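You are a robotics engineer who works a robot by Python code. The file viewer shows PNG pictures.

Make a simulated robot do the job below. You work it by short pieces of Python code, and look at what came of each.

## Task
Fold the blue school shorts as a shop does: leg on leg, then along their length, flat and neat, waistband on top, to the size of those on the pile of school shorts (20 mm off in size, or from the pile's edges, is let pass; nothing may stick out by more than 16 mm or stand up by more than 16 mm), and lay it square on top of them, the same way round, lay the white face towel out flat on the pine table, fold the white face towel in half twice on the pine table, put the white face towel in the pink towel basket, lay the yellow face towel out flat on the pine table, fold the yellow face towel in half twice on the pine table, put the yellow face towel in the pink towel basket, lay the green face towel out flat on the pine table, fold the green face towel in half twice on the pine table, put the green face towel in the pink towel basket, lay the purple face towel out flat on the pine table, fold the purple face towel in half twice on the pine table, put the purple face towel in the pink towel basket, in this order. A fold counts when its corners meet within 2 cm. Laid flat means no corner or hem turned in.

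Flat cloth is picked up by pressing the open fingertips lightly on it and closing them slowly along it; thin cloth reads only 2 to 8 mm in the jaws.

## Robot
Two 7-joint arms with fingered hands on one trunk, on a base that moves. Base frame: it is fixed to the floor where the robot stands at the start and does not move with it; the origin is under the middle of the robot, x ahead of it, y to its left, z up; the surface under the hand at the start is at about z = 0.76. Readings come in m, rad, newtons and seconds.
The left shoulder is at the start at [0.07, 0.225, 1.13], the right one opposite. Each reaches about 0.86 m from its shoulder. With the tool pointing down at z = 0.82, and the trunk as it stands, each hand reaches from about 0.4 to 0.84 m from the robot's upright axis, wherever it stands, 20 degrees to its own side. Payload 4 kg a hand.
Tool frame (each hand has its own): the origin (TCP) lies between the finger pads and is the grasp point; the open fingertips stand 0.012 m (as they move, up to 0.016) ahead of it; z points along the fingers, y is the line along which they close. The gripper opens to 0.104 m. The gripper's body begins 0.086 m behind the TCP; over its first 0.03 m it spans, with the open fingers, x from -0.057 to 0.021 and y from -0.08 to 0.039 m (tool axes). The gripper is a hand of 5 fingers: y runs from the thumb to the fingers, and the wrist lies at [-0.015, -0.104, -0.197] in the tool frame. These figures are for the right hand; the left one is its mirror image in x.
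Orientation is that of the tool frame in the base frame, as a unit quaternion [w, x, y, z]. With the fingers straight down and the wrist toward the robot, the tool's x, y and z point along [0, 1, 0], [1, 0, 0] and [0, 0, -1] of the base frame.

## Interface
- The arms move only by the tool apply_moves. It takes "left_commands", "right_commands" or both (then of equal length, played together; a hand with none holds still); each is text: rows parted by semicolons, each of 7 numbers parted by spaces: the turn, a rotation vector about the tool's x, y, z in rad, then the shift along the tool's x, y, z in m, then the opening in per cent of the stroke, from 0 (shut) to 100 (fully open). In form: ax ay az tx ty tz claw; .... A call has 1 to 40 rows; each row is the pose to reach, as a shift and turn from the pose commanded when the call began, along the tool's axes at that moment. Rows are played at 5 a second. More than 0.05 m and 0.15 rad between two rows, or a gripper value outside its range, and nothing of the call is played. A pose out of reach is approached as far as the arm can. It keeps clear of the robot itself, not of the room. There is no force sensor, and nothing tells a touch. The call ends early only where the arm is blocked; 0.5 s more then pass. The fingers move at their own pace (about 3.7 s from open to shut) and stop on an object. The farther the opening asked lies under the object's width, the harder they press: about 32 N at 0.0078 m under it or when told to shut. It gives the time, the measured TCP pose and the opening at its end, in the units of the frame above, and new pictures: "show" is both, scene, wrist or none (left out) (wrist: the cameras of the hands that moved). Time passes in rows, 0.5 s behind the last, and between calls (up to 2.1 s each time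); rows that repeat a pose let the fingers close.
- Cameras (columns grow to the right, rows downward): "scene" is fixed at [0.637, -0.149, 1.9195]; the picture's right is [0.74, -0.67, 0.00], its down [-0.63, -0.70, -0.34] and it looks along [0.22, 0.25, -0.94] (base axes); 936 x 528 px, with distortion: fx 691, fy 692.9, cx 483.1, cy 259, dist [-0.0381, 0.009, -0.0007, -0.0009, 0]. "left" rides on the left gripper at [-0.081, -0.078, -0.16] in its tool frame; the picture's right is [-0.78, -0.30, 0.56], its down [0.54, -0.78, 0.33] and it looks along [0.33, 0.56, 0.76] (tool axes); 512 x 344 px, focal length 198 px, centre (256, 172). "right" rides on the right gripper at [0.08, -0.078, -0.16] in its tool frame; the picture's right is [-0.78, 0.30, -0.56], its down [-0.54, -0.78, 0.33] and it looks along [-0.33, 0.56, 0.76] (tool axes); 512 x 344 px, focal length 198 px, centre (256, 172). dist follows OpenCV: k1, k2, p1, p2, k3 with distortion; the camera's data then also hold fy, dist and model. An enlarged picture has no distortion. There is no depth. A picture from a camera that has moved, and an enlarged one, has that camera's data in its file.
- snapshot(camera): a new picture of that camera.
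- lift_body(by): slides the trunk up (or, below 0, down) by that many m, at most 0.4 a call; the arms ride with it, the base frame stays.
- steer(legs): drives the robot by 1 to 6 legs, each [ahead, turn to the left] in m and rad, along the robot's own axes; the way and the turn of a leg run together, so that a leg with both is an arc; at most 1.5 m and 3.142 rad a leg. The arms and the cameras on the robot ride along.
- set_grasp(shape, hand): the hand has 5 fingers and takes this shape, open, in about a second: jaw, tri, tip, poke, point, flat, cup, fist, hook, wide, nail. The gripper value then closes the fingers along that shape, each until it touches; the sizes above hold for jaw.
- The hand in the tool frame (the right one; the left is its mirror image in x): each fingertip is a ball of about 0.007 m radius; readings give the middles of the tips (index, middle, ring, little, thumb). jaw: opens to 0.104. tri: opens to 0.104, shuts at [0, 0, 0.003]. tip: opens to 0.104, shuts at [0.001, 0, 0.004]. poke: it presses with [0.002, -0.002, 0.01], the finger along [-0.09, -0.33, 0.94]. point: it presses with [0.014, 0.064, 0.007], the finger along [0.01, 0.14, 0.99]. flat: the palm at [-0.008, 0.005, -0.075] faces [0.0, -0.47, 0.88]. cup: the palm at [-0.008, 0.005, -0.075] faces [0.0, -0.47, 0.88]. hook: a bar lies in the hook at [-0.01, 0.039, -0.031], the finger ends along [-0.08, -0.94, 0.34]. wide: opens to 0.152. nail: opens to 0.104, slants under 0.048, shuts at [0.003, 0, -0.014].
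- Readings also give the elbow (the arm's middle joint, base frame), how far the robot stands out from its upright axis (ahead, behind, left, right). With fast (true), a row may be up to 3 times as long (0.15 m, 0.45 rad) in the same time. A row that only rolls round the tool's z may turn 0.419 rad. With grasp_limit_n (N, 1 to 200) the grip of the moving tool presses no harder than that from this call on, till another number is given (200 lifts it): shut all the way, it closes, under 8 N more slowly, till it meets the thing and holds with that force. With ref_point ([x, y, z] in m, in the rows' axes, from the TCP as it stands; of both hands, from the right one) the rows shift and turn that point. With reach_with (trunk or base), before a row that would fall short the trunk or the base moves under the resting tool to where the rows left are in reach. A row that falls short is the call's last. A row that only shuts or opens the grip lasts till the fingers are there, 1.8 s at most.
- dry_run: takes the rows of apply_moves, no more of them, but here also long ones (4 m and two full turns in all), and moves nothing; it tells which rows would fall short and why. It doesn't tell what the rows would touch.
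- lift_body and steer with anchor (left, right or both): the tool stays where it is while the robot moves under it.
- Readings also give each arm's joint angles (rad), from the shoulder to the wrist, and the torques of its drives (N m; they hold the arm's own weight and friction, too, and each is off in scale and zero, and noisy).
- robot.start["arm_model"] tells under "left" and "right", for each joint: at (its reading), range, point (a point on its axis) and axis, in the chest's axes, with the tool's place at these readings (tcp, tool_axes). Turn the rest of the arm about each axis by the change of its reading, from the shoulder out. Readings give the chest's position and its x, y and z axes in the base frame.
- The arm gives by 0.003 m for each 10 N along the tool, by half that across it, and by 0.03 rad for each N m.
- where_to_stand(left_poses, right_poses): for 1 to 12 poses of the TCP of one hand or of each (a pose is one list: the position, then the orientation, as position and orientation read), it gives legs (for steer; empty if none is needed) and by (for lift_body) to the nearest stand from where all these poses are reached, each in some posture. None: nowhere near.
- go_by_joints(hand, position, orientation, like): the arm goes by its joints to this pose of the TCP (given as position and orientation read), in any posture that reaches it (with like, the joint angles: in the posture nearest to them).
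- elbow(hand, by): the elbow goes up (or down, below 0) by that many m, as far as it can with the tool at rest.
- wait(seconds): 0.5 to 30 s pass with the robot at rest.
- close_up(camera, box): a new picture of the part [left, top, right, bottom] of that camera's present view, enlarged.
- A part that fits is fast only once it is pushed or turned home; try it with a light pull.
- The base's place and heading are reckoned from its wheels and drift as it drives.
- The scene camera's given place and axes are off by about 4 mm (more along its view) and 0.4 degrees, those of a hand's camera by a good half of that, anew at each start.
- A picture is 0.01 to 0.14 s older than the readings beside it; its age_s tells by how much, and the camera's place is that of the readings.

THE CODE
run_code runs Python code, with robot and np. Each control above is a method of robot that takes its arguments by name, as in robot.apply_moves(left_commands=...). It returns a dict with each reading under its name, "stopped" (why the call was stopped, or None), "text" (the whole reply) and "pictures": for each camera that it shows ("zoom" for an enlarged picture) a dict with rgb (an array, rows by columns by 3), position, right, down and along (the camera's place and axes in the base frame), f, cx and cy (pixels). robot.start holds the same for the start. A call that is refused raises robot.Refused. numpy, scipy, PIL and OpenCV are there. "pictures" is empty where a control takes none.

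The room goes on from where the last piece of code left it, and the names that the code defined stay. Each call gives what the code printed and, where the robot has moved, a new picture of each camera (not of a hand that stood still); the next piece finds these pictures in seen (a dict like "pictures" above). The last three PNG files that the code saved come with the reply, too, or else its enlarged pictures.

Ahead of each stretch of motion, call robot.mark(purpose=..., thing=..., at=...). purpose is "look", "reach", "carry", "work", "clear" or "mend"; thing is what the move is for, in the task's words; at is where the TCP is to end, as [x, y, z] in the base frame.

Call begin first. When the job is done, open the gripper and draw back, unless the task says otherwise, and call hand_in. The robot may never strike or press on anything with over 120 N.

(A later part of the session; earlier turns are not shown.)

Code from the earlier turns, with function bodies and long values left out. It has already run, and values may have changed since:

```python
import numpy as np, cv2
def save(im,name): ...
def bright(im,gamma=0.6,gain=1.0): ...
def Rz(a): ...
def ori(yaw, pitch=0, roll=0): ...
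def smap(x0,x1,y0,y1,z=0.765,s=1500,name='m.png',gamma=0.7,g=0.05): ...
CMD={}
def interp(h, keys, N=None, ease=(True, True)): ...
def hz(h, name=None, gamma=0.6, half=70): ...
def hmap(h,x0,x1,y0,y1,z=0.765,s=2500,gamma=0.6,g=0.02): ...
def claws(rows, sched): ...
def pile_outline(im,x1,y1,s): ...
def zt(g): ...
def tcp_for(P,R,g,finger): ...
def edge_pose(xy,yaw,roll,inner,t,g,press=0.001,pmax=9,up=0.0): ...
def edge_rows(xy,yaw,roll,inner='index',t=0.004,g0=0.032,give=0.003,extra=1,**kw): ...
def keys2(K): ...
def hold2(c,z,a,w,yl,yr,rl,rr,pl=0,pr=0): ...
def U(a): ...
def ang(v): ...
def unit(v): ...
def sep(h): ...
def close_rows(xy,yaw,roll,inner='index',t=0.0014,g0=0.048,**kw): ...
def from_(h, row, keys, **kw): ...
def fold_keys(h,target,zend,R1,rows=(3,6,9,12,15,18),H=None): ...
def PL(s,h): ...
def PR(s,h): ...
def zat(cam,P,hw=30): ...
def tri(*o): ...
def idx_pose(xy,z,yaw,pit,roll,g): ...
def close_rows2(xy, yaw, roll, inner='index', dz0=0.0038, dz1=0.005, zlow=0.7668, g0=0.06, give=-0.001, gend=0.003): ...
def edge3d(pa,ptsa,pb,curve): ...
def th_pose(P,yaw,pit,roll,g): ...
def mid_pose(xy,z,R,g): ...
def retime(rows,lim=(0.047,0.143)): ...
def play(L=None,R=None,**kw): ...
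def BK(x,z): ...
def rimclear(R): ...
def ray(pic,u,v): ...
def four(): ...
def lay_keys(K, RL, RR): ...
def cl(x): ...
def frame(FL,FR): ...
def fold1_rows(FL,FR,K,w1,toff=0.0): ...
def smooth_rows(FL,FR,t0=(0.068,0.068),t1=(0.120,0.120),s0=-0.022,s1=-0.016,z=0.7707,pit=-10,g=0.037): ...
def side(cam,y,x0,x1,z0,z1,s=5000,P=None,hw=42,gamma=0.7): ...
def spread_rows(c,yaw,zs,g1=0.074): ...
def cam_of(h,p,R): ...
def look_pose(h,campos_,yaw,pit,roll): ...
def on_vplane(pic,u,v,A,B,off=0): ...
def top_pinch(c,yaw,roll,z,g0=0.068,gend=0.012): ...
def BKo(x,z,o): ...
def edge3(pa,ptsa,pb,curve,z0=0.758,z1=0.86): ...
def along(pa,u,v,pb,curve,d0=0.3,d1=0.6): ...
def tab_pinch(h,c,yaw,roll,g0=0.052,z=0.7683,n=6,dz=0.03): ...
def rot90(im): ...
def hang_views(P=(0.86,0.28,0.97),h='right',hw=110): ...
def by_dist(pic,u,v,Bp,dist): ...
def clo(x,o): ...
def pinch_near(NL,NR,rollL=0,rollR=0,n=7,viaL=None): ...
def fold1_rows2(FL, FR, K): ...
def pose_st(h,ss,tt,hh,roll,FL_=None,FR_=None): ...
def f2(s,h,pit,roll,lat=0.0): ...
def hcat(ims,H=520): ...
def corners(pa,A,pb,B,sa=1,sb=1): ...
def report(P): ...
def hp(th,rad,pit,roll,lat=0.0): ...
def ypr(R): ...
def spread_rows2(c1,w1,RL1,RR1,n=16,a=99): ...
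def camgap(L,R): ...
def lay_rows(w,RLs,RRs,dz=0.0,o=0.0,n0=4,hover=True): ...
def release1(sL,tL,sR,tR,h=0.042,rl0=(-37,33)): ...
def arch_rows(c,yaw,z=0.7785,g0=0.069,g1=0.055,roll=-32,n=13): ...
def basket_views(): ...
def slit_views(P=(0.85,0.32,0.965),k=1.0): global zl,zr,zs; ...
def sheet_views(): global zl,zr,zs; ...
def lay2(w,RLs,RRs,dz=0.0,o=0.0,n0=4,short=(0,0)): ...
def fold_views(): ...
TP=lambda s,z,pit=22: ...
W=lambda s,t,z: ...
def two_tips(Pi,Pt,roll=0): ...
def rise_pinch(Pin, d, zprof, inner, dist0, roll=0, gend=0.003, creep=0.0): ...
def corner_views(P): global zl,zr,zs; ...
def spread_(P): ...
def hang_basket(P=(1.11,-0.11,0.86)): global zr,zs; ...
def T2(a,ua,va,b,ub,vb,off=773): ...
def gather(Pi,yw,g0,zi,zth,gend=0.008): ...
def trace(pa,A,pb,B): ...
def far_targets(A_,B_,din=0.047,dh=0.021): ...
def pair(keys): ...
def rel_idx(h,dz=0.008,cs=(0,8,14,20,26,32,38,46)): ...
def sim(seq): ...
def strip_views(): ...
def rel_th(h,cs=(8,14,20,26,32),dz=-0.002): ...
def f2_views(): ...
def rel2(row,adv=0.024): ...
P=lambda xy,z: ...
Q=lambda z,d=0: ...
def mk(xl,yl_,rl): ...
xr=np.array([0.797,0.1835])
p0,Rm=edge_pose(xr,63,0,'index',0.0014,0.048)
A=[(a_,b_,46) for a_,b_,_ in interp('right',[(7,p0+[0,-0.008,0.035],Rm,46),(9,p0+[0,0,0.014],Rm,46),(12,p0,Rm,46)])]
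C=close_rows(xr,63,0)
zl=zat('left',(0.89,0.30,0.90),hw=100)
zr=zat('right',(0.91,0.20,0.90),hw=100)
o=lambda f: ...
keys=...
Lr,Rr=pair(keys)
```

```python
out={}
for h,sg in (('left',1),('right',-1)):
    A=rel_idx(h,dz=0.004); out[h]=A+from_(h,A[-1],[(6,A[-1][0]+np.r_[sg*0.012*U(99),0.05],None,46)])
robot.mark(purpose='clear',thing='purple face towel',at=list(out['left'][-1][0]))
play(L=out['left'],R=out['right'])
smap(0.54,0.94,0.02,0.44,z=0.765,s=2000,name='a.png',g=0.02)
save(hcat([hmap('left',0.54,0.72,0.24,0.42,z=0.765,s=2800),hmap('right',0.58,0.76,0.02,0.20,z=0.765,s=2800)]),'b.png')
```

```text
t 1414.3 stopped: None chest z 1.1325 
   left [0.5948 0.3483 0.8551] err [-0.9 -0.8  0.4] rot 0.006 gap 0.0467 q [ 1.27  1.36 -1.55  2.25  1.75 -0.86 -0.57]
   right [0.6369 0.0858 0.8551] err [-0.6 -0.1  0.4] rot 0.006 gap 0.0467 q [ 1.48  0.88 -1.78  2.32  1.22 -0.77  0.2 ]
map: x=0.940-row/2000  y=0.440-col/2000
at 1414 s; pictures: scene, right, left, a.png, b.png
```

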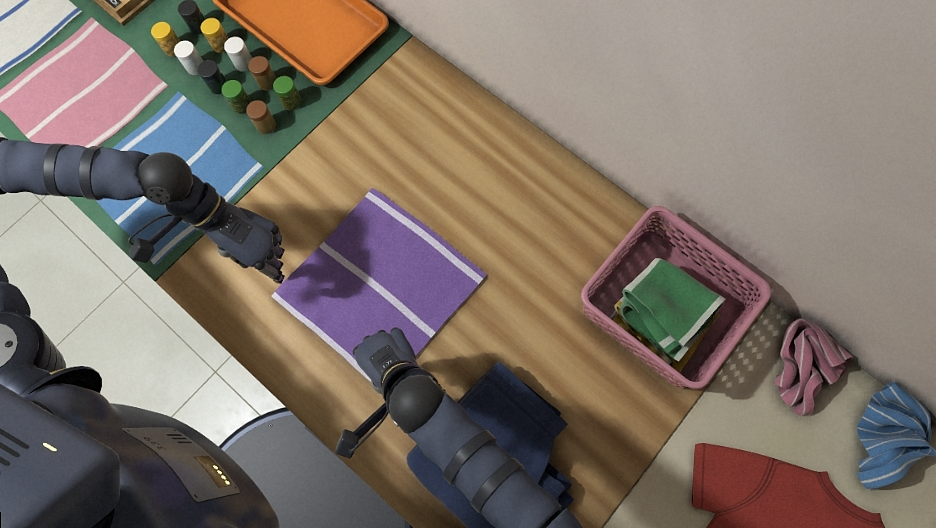

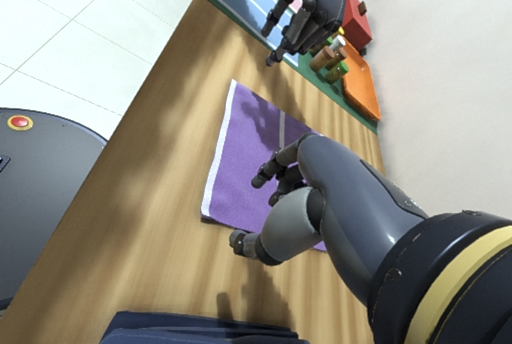

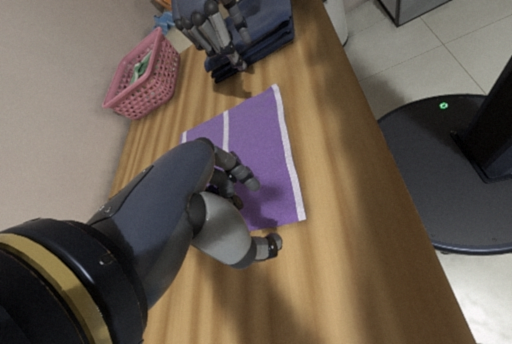

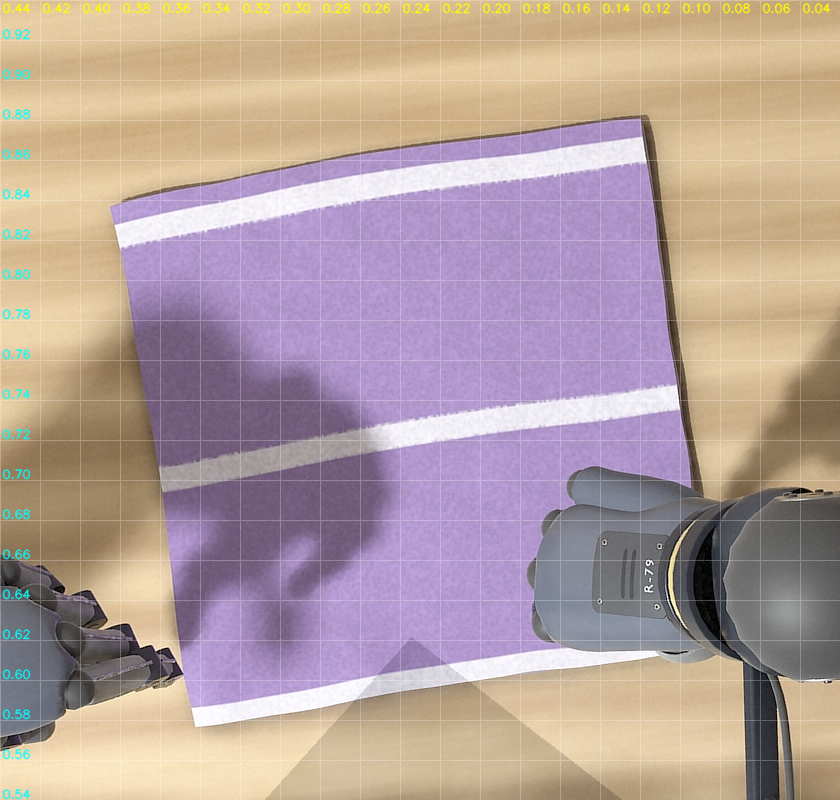

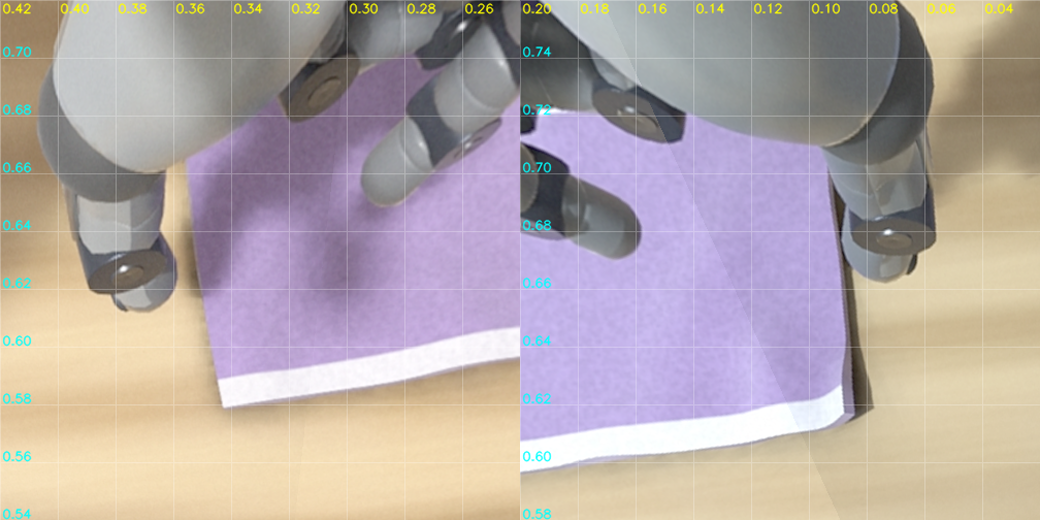

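```python
zr=zat('right',(0.62,0.092,0.768),hw=26); zl=zat('left',(0.62,0.092,0.768),hw=20)
save(hcat([bright(zr['rgb'],0.7),bright(zl['rgb'],0.7)]),'a.png')
```

```text
at 1414 s; pictures: a.png
```

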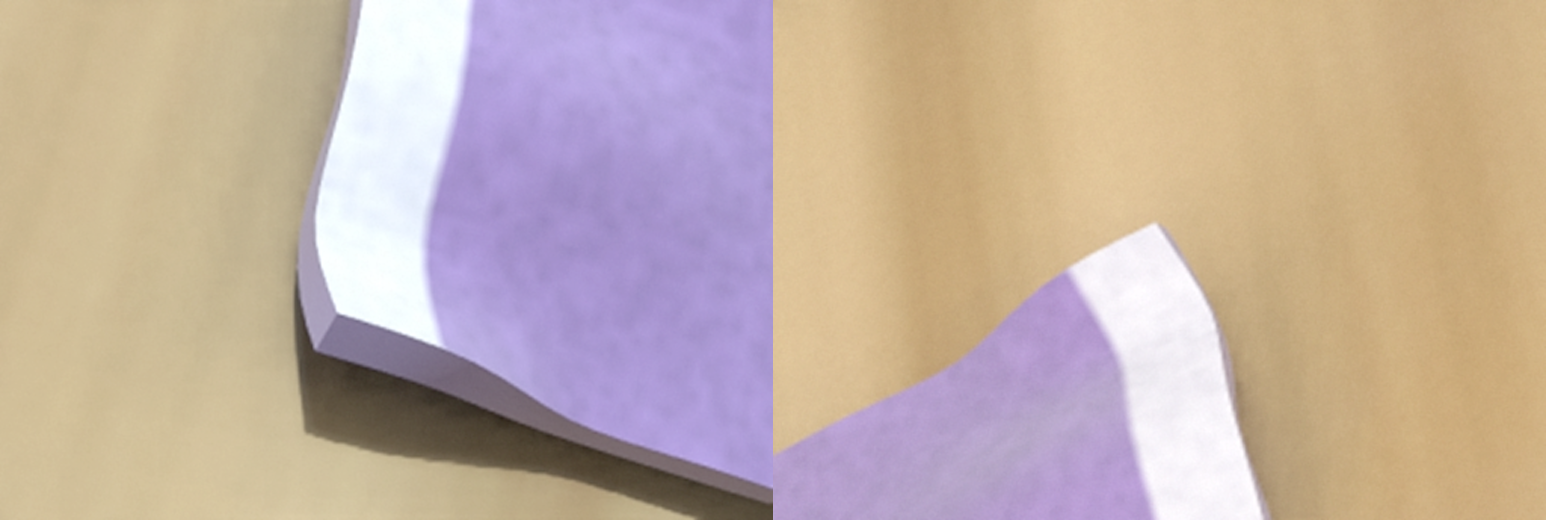

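```python
NL=np.array([0.579,0.343]); NR=np.array([0.616,0.083]); FL=np.array([0.837,0.385]); FR=np.array([0.881,0.120])
a=ang(NL-NR); t=U(a); s=U(a-90); out={}
for h,xy,yaw,roll in (('left',NL-0.040*t+0.020*s,a-180+12,-4),('right',NR+0.040*t+0.020*s,a-12,0)):
    p0,Rm=edge_pose(xy,yaw,roll,'index',0.0014,0.048)
    A=[(a_,b_,46) for a_,b_,_ in interp(h,[(4,p0+[0,0,0.016],Rm,46),(7,p0,Rm,46)])]; C=close_rows(xy,yaw,roll)
    out[h]=A+C+from_(h,C[-1],[(4,C[-1][0]+np.r_[0.008*s,0.028],None,0)])
robot.mark(purpose='reach',thing='purple face towel',at=list(out['left'][7][0]))
play(L=out['left'],R=out['right'],grasp_limit_n=12); print(sep('left'),sep('right'),np.linalg.norm(CMD['left'][0]-CMD['right'][0]))
smap(0.54,0.94,0.02,0.44,z=0.765,s=2000,name='a.png',g=0.02)
save(hcat([hz('left',half=90),hz('right',half=90)]),'c.png')
```

```text
t 1419.0 stopped: None chest z 1.1327 
   left [0.6093 0.3153 0.8008] err [-0.4 -0.3 -0.4] rot 0.005 gap 0.0000 q [ 1.18  1.2  -1.62  2.17  1.62 -0.74 -0.56]
   right [0.6367 0.1181 0.8014] err [-0.8  0.2  0.2] rot 0.004 gap 0.0000 q [ 1.33  0.76 -1.81  2.22  1.01 -0.71  0.27]
0.01615735126807609 0.017947144619688115 0.19956920658658142
map: x=0.940-row/2000  y=0.440-col/2000
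at 1419 s; pictures: scene, right, left, a.png, c.png
```

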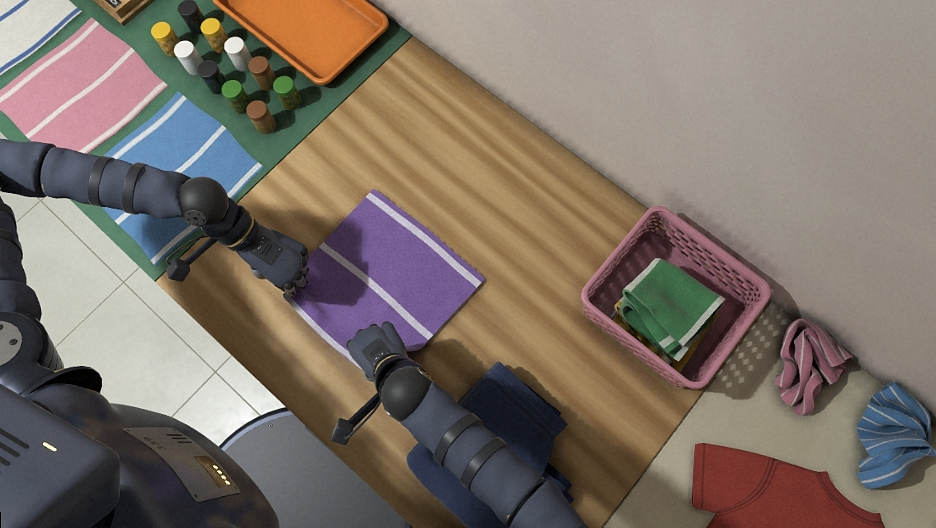

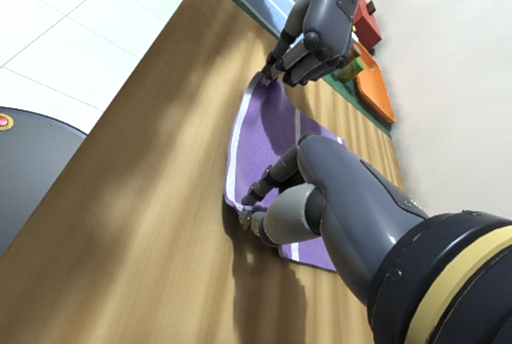

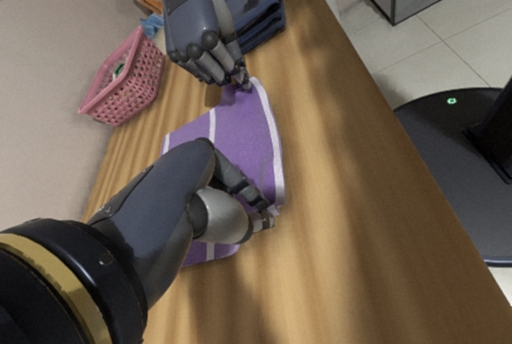

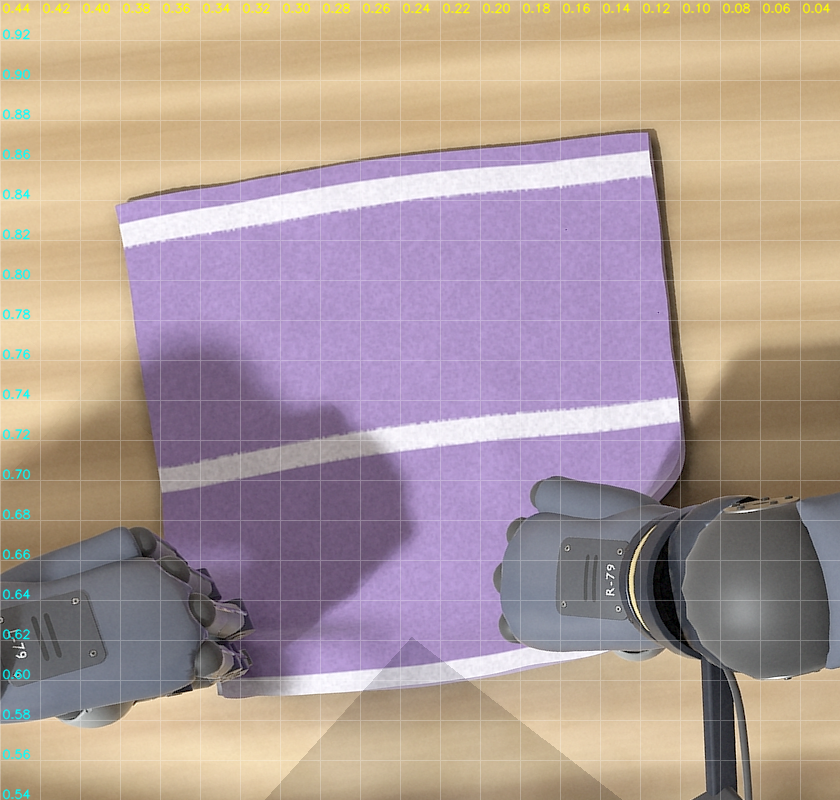

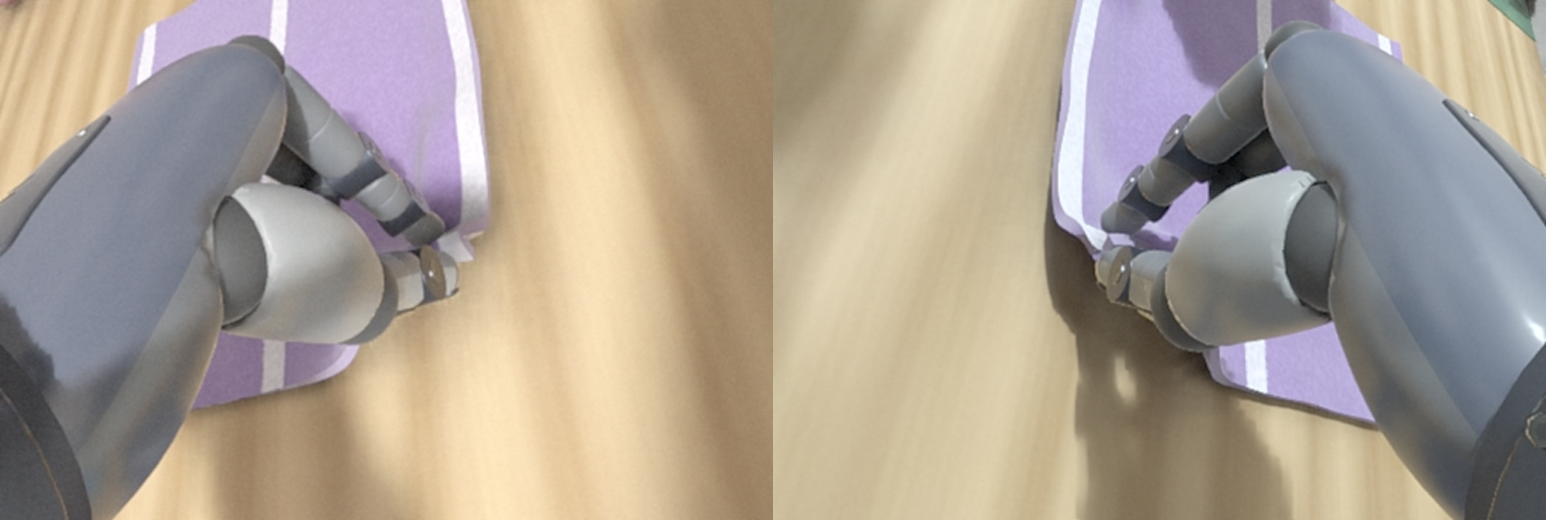

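```python
FL=np.array([0.838,0.383]); FR=np.array([0.874,0.117])
Ka=[(4,-0.222,0.064,0.15,0.208),(7,-0.190,0.094,0.4,0.214)]
L1,R1=fold1_rows(FL,FR,Ka,0.214,-0.006)
robot.mark(purpose='work',thing='purple face towel',at=list(L1[-1][0]))
play(L=L1,R=R1); print(sep('left'),sep('right'))
save(hcat([hz('left',half=120),hz('right',half=120)]),'c.png')
save(bright(zat('scene',(0.68,0.22,0.83),hw=90)['rgb'],0.6),'a.png')
```

```text
t 1420.9 stopped: None chest z 1.1335 
   left [0.6534 0.3237 0.8592] err [-0.8 -0.9  0.2] rot 0.005 gap 0.0000 q [ 1.31  1.09 -1.53  1.94  1.97 -1.01 -0.61]
   right [0.6818 0.1131 0.8592] err [-1.1  0.6  0.2] rot 0.002 gap 0.0000 q [ 1.46  0.77 -1.71  2.    1.71 -0.78 -0.12]
0.01615735126807609 0.017947144619688115
at 1421 s; pictures: scene, right, left, c.png, a.png
```

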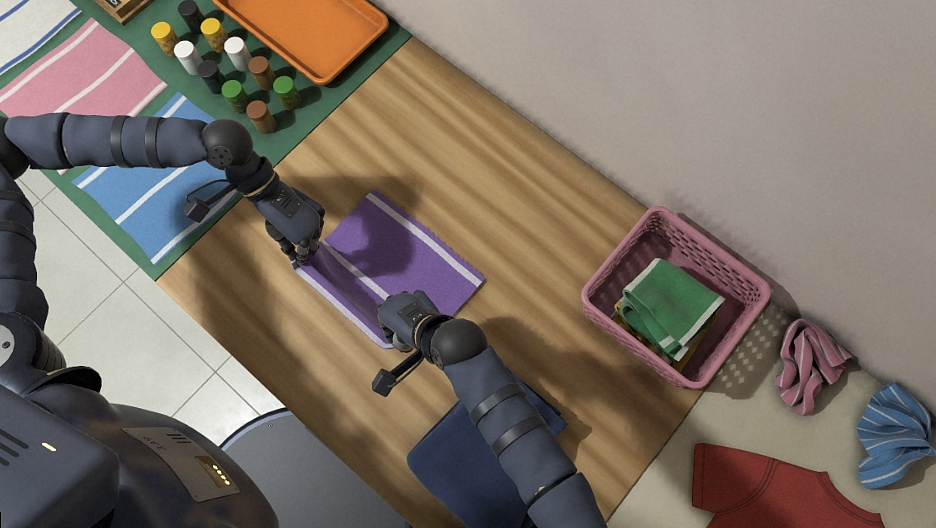

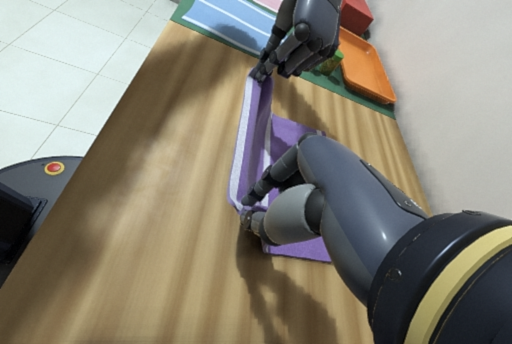

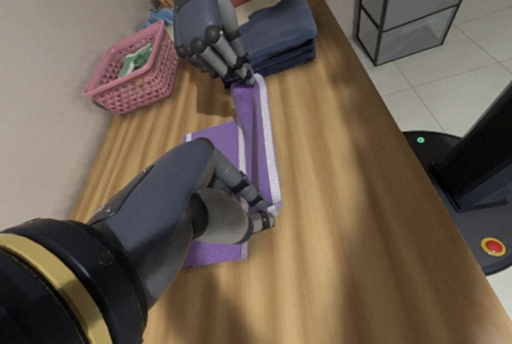

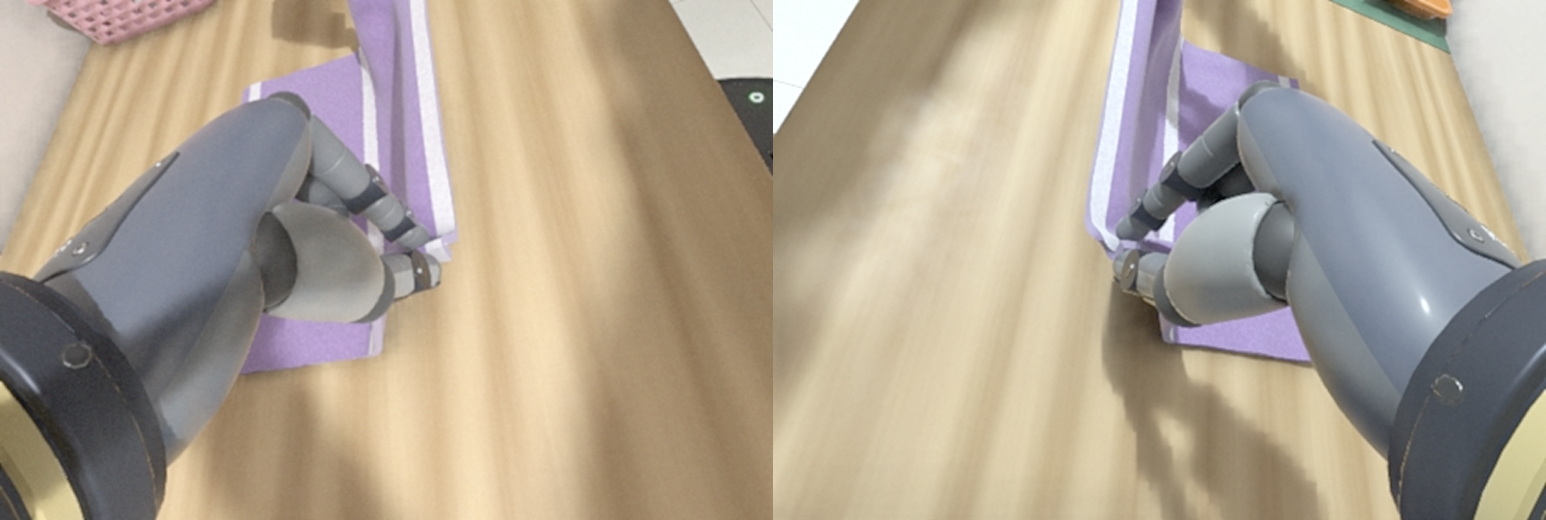

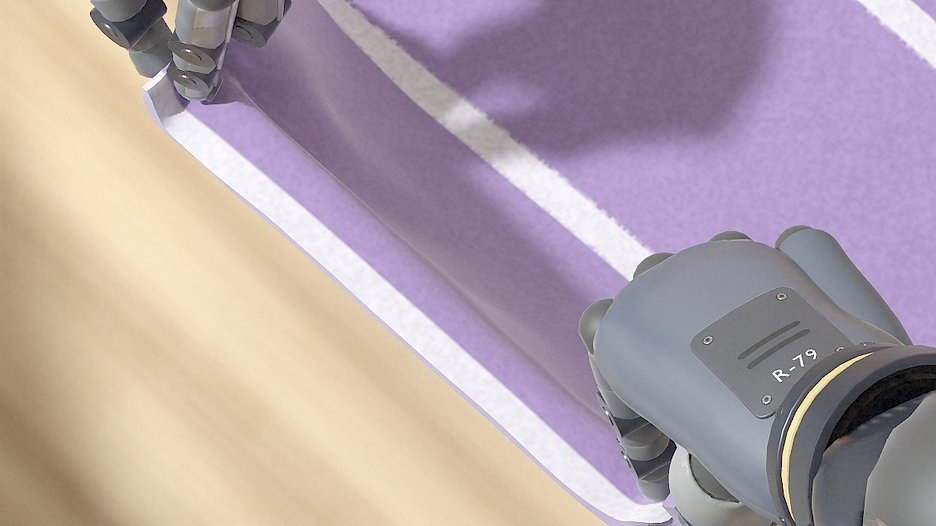

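```python
Kb=[(3,-0.145,0.11,0.65,0.213),(6,-0.118,0.07,0.85,0.213),(9,-0.087,0.046,1,0.213),(12,-0.058,0.042,1,0.213)]
L1,R1=fold1_rows(FL,FR,Kb,0.213,-0.005)
robot.mark(purpose='work',thing='purple face towel',at=list(L1[-1][0]))
play(L=L1,R=R1); print(sep('left'),sep('right'))
smap(0.64,0.96,0.04,0.44,z=0.768,s=2200,name='a.png',g=0.02)
save(hcat([hmap('left',0.68,0.88,0.26,0.42,z=0.768,s=3000),hmap('right',0.71,0.91,0.07,0.23,z=0.768,s=3000)]),'b.png')
save(hcat([hz('left',half=110),hz('right',half=110)]),'c.png')
```

```text
t 1423.9 stopped: None chest z 1.1344 
   left [0.784  0.3426 0.8066] err [-0.9 -0.2 -0.4] rot 0.002 gap 0.0000 q [ 1.24  0.51 -1.48  0.79  2.28 -1.52 -0.98]
   right [0.8122 0.1322 0.8073] err [-1.3  0.5  0.3] rot 0.003 gap 0.0000 q [ 1.25  0.4  -1.52  1.    2.22 -1.23 -0.74]
0.01615735126807609 0.01621141573089778
map: x=0.960-row/2200  y=0.440-col/2200
at 1424 s; pictures: scene, right, left, a.png, b.png, c.png
```

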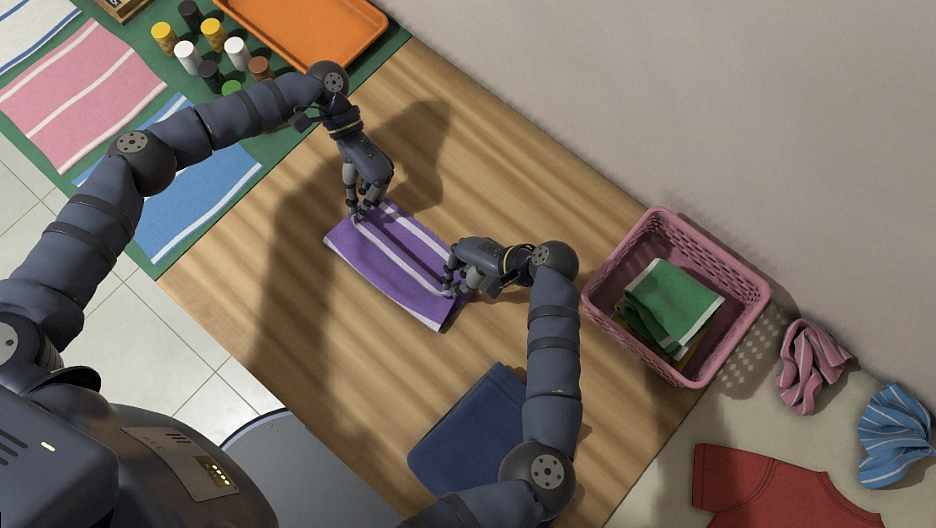

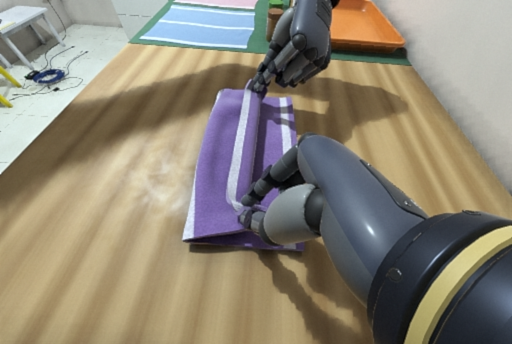

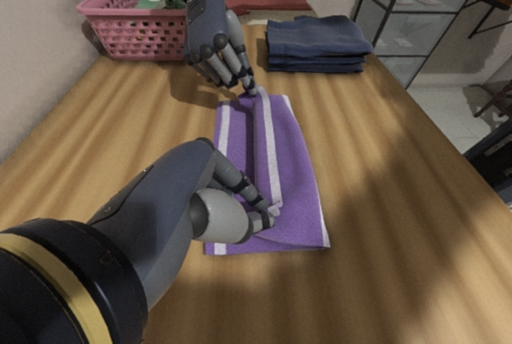

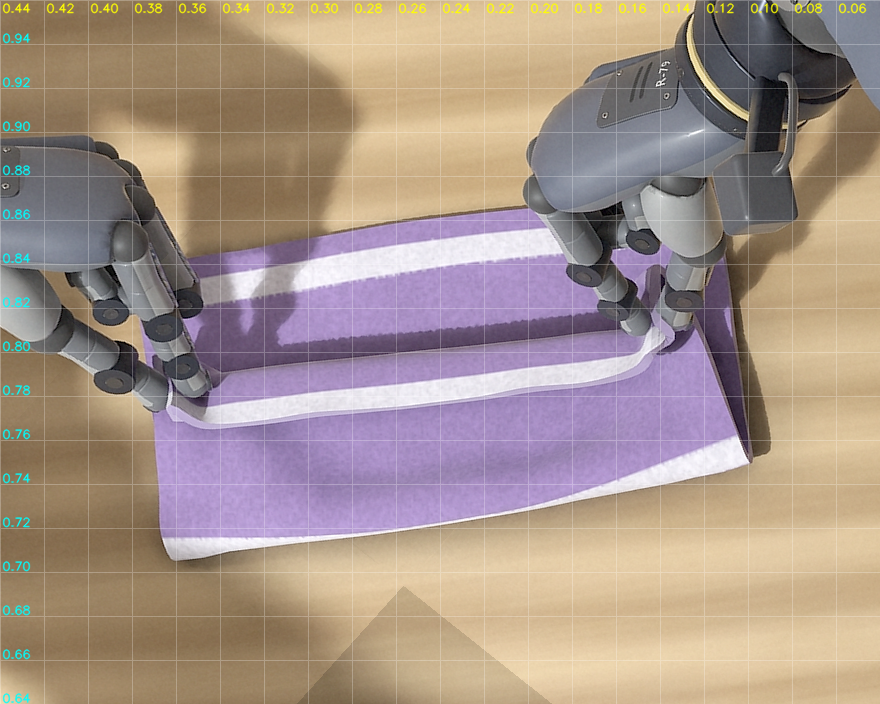

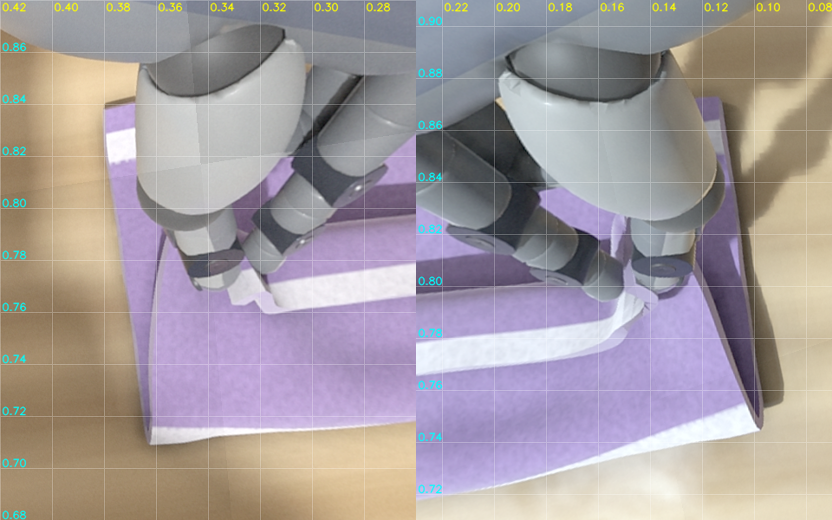

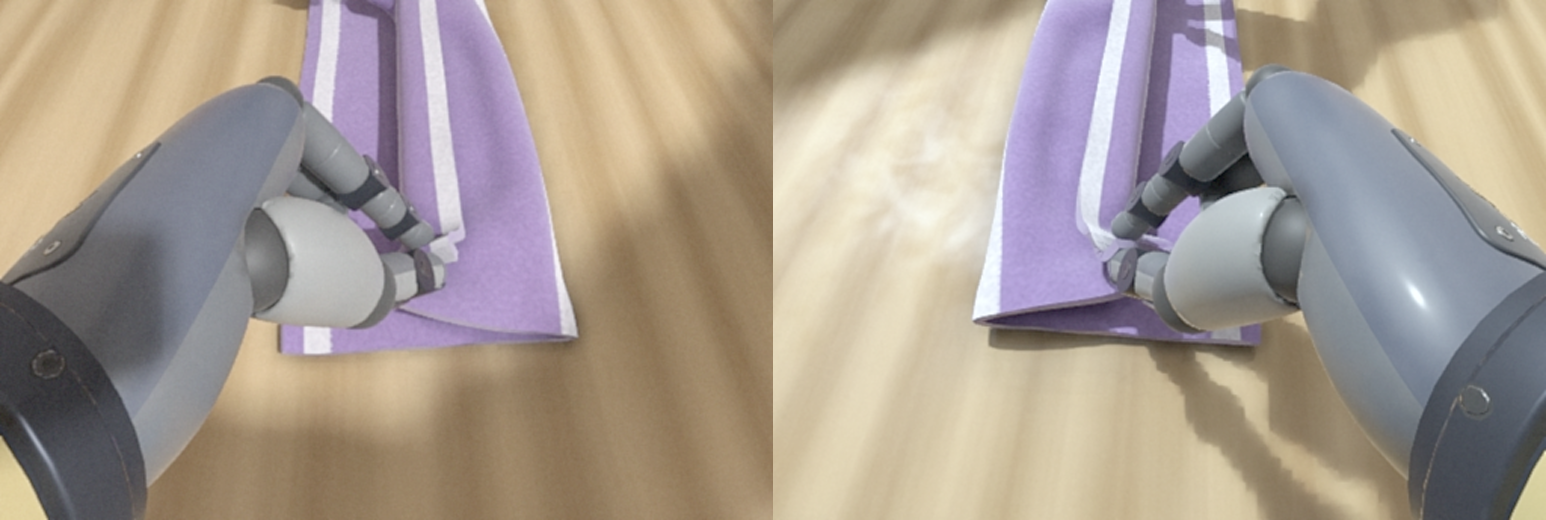

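```python
L2,R2=release1(-0.045,0.1015,-0.051,-0.1115,h=0.044)
robot.mark(purpose='work',thing='purple face towel',at=list(L2[5][0]))
play(L=L2,R=R2); strip_views()
```

```text
t 1427.6 stopped: None chest z 1.1328 
   left [0.814  0.3574 0.8636] err [-0.3  0.4 -0.4] rot 0.005 gap 0.0391 q [ 1.38  0.75 -1.5   1.3   2.06 -1.16 -0.9 ]
   right [0.839  0.1239 0.8641] err [-0.7 -0.1  0.1] rot 0.005 gap 0.0388 q [ 1.46  0.57 -1.62  1.42  1.96 -0.94 -0.58]
map: x=0.940-row/2500  y=0.420-col/2500
at 1428 s; pictures: scene, right, left, a.png, b.png, c.png
```

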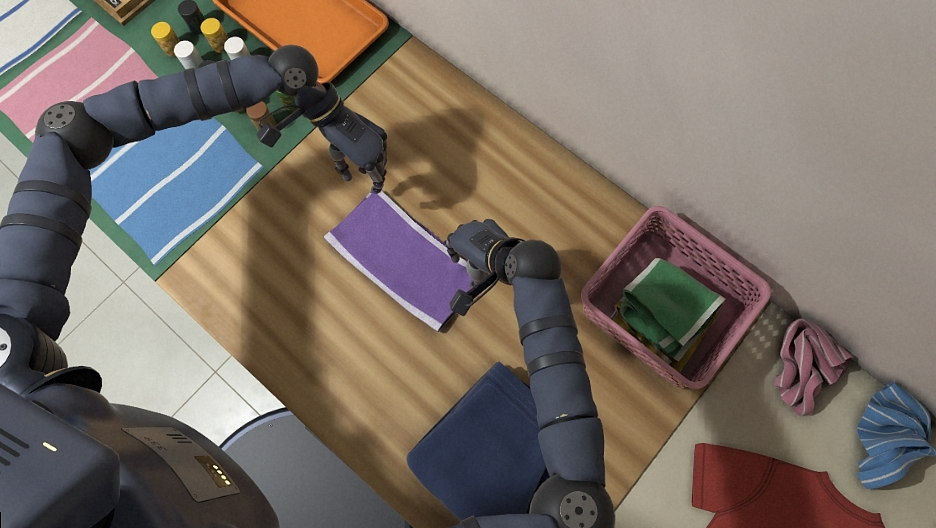

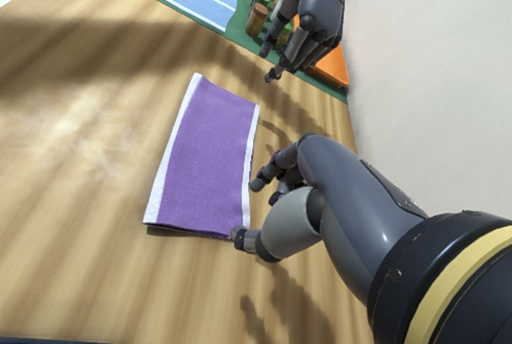

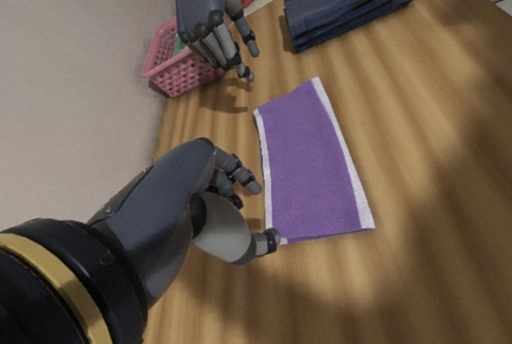

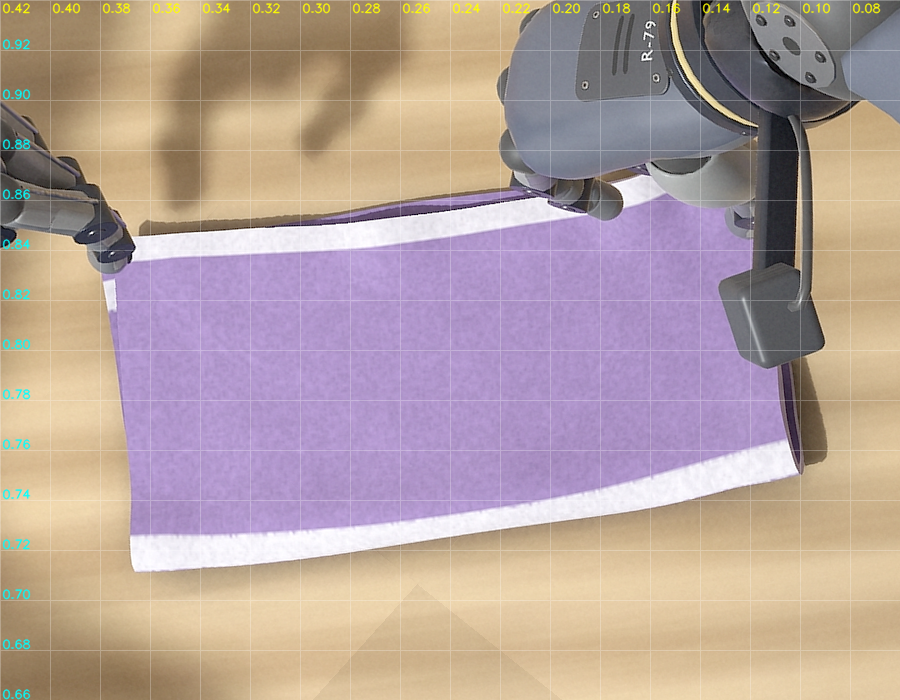

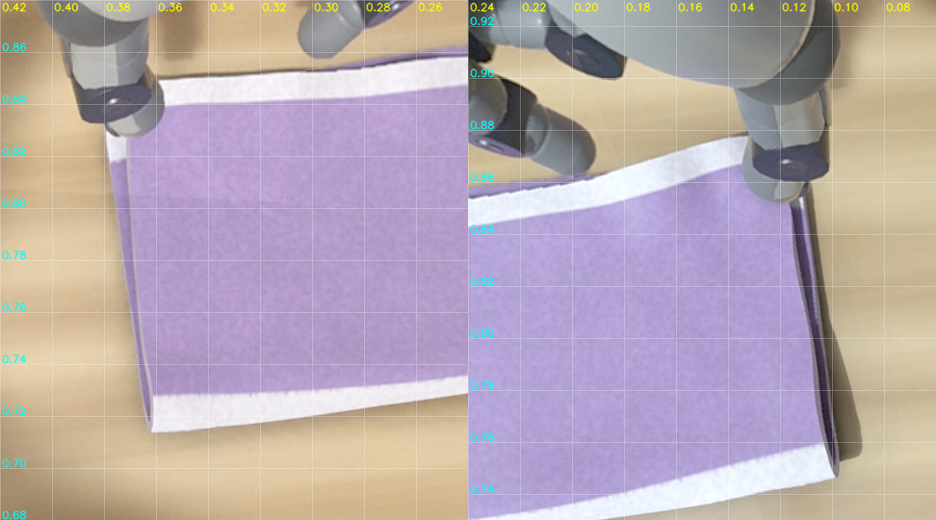

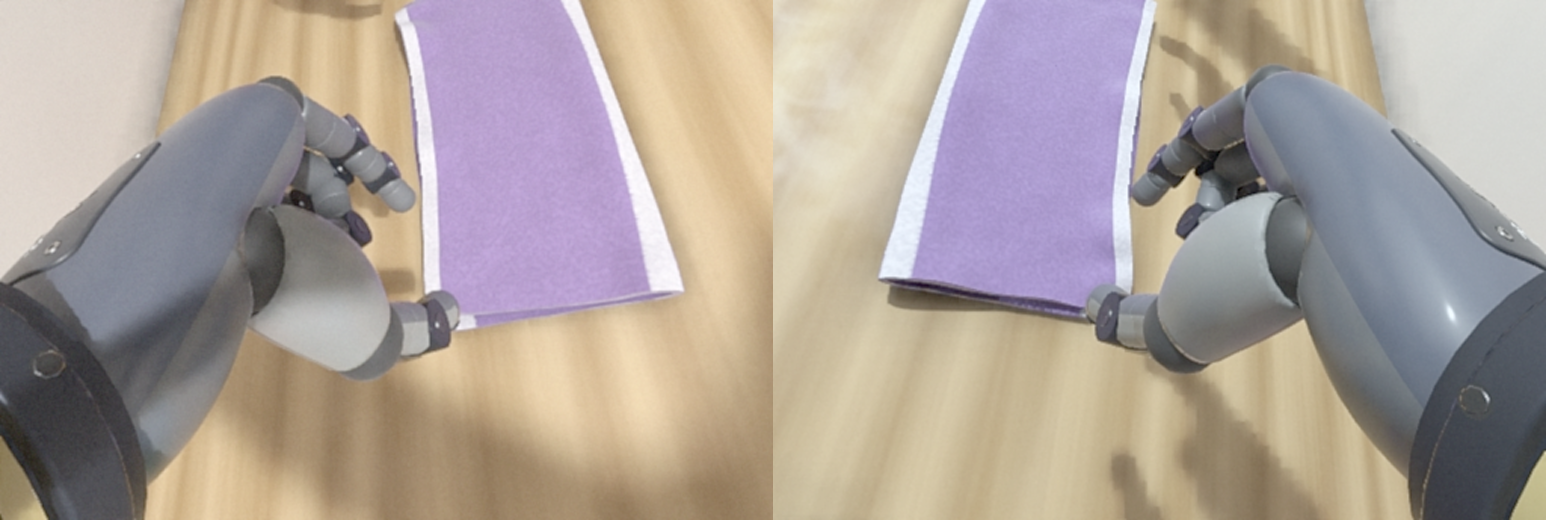

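```python
a2=-82; E0=np.array([0.777,0.374]); E1=np.array([0.813,0.109])
cr2=close_rows2(E0+0.060*U(a2),a2,3)
Lr=interp('left',[(7,cr2[0][0]+[0,0,0.055],cr2[0][1],58)]); Lr=claws(Lr,{0:44,1:51,2:58})
Rr=interp('right',[(10,[0.835,-0.06,0.925],ori(96,12,-3),66)]); Rr=claws(Rr,{0:43,1:50,2:58,3:66})
robot.mark(purpose='reach',thing='purple face towel',at=list(cr2[0][0]))
play(L=Lr,R=Rr)
smap(0.66,0.94,0.06,0.44,z=0.768,s=2400,name='a.png',g=0.02)
save(hcat([hmap('left',0.68,0.88,0.26,0.44,z=0.768,s=3000),hmap('right',0.72,0.92,0.05,0.23,z=0.768,s=3000)]),'b.png')
```

```text
t 1430.0 stopped: None chest z 1.1344 
   left [0.7793 0.3532 0.8261] err [-0.6  0.4 -0.4] rot 0.006 gap 0.0581 q [ 1.28  0.87 -1.49  1.52  2.01 -1.01 -1.18]
   right [ 0.8343 -0.06    0.9256] err [-0.7  0.   0.6] rot 0.002 gap 0.0669 q [ 1.36  1.08 -1.4   1.57  2.24 -1.13 -1.24]
map: x=0.940-row/2400  y=0.440-col/2400
at 1430 s; pictures: scene, right, left, a.png, b.png
```

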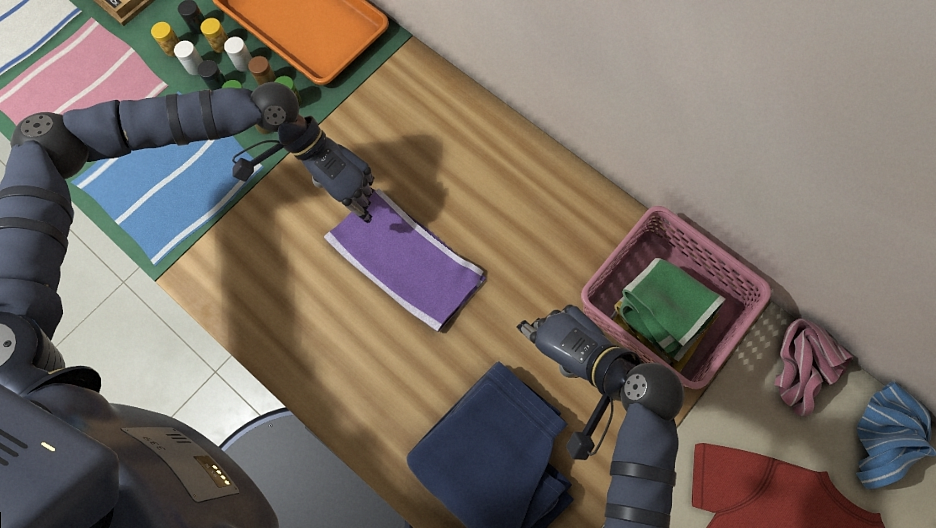

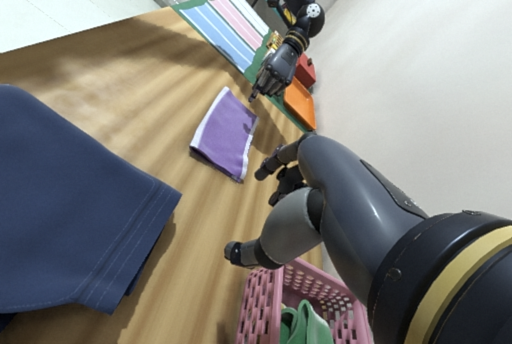

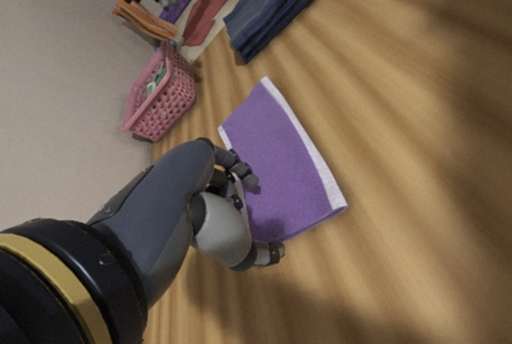

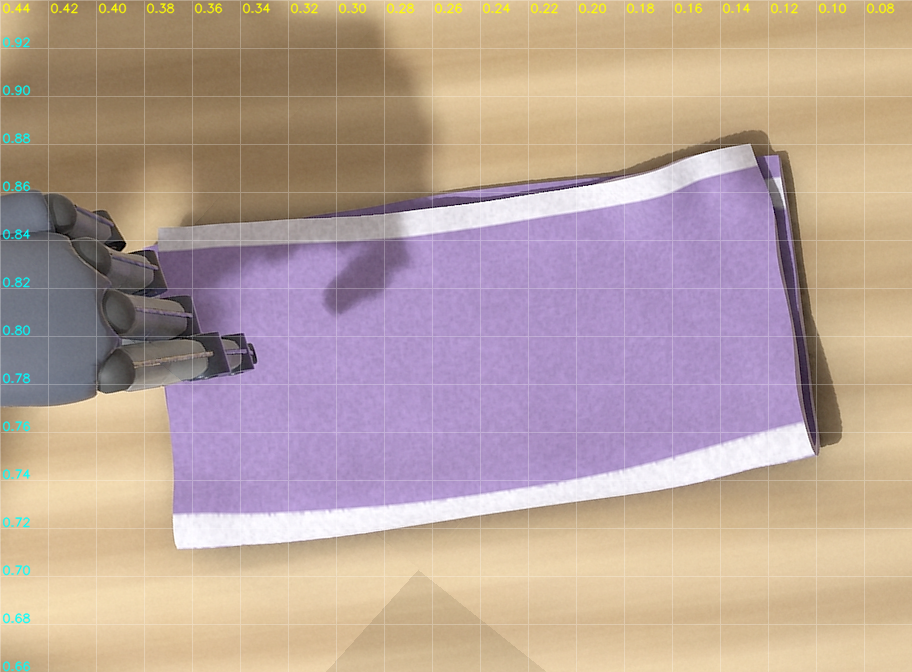

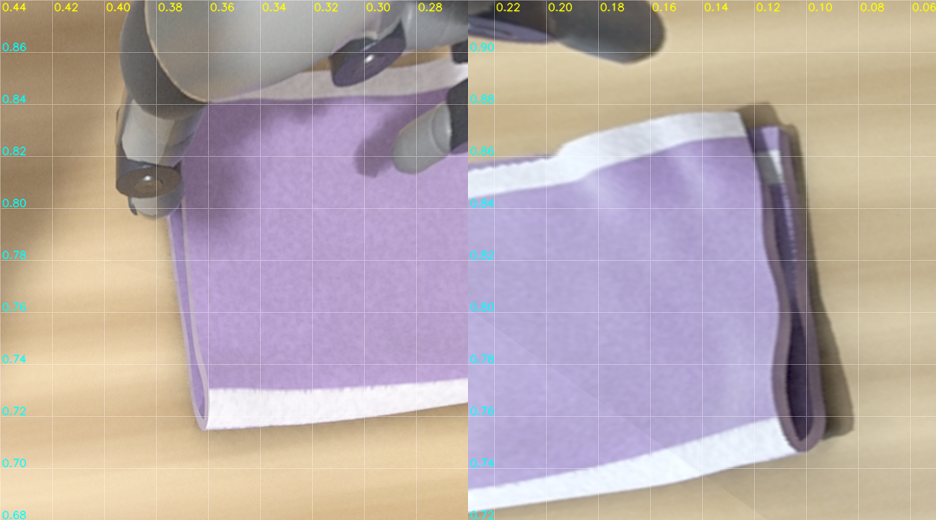

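```python
p0,Rm,_=cr2[0]
A=[(a_,b_,58) for a_,b_,_ in interp('left',[(3,p0+[0,0,0.018],Rm,58),(6,p0,Rm,58)])]
C=cr2[1:]+[cr2[-1]]
Lr=A+C+from_('left',C[-1],[(4,C[-1][0]+np.r_[0.008*U(a2),0.03],None,0)])
play(L=Lr,grasp_limit_n=12); print(sep('left'))
save(hcat([hz('left',half=110),bright(zat('right',(0.785,0.32,0.785),hw=40)['rgb'],0.6)]),'c.png')
```

```text
t 1435.1 stopped: None chest z 1.1337 
   left [0.7846 0.3163 0.8043] err [-0.4 -0.1 -0. ] rot 0.004 gap 0.0002 q [ 1.14  0.83 -1.42  1.45  2.18 -0.94 -1.37]
0.018937792902025304
at 1435 s; pictures: scene, left, c.png
```

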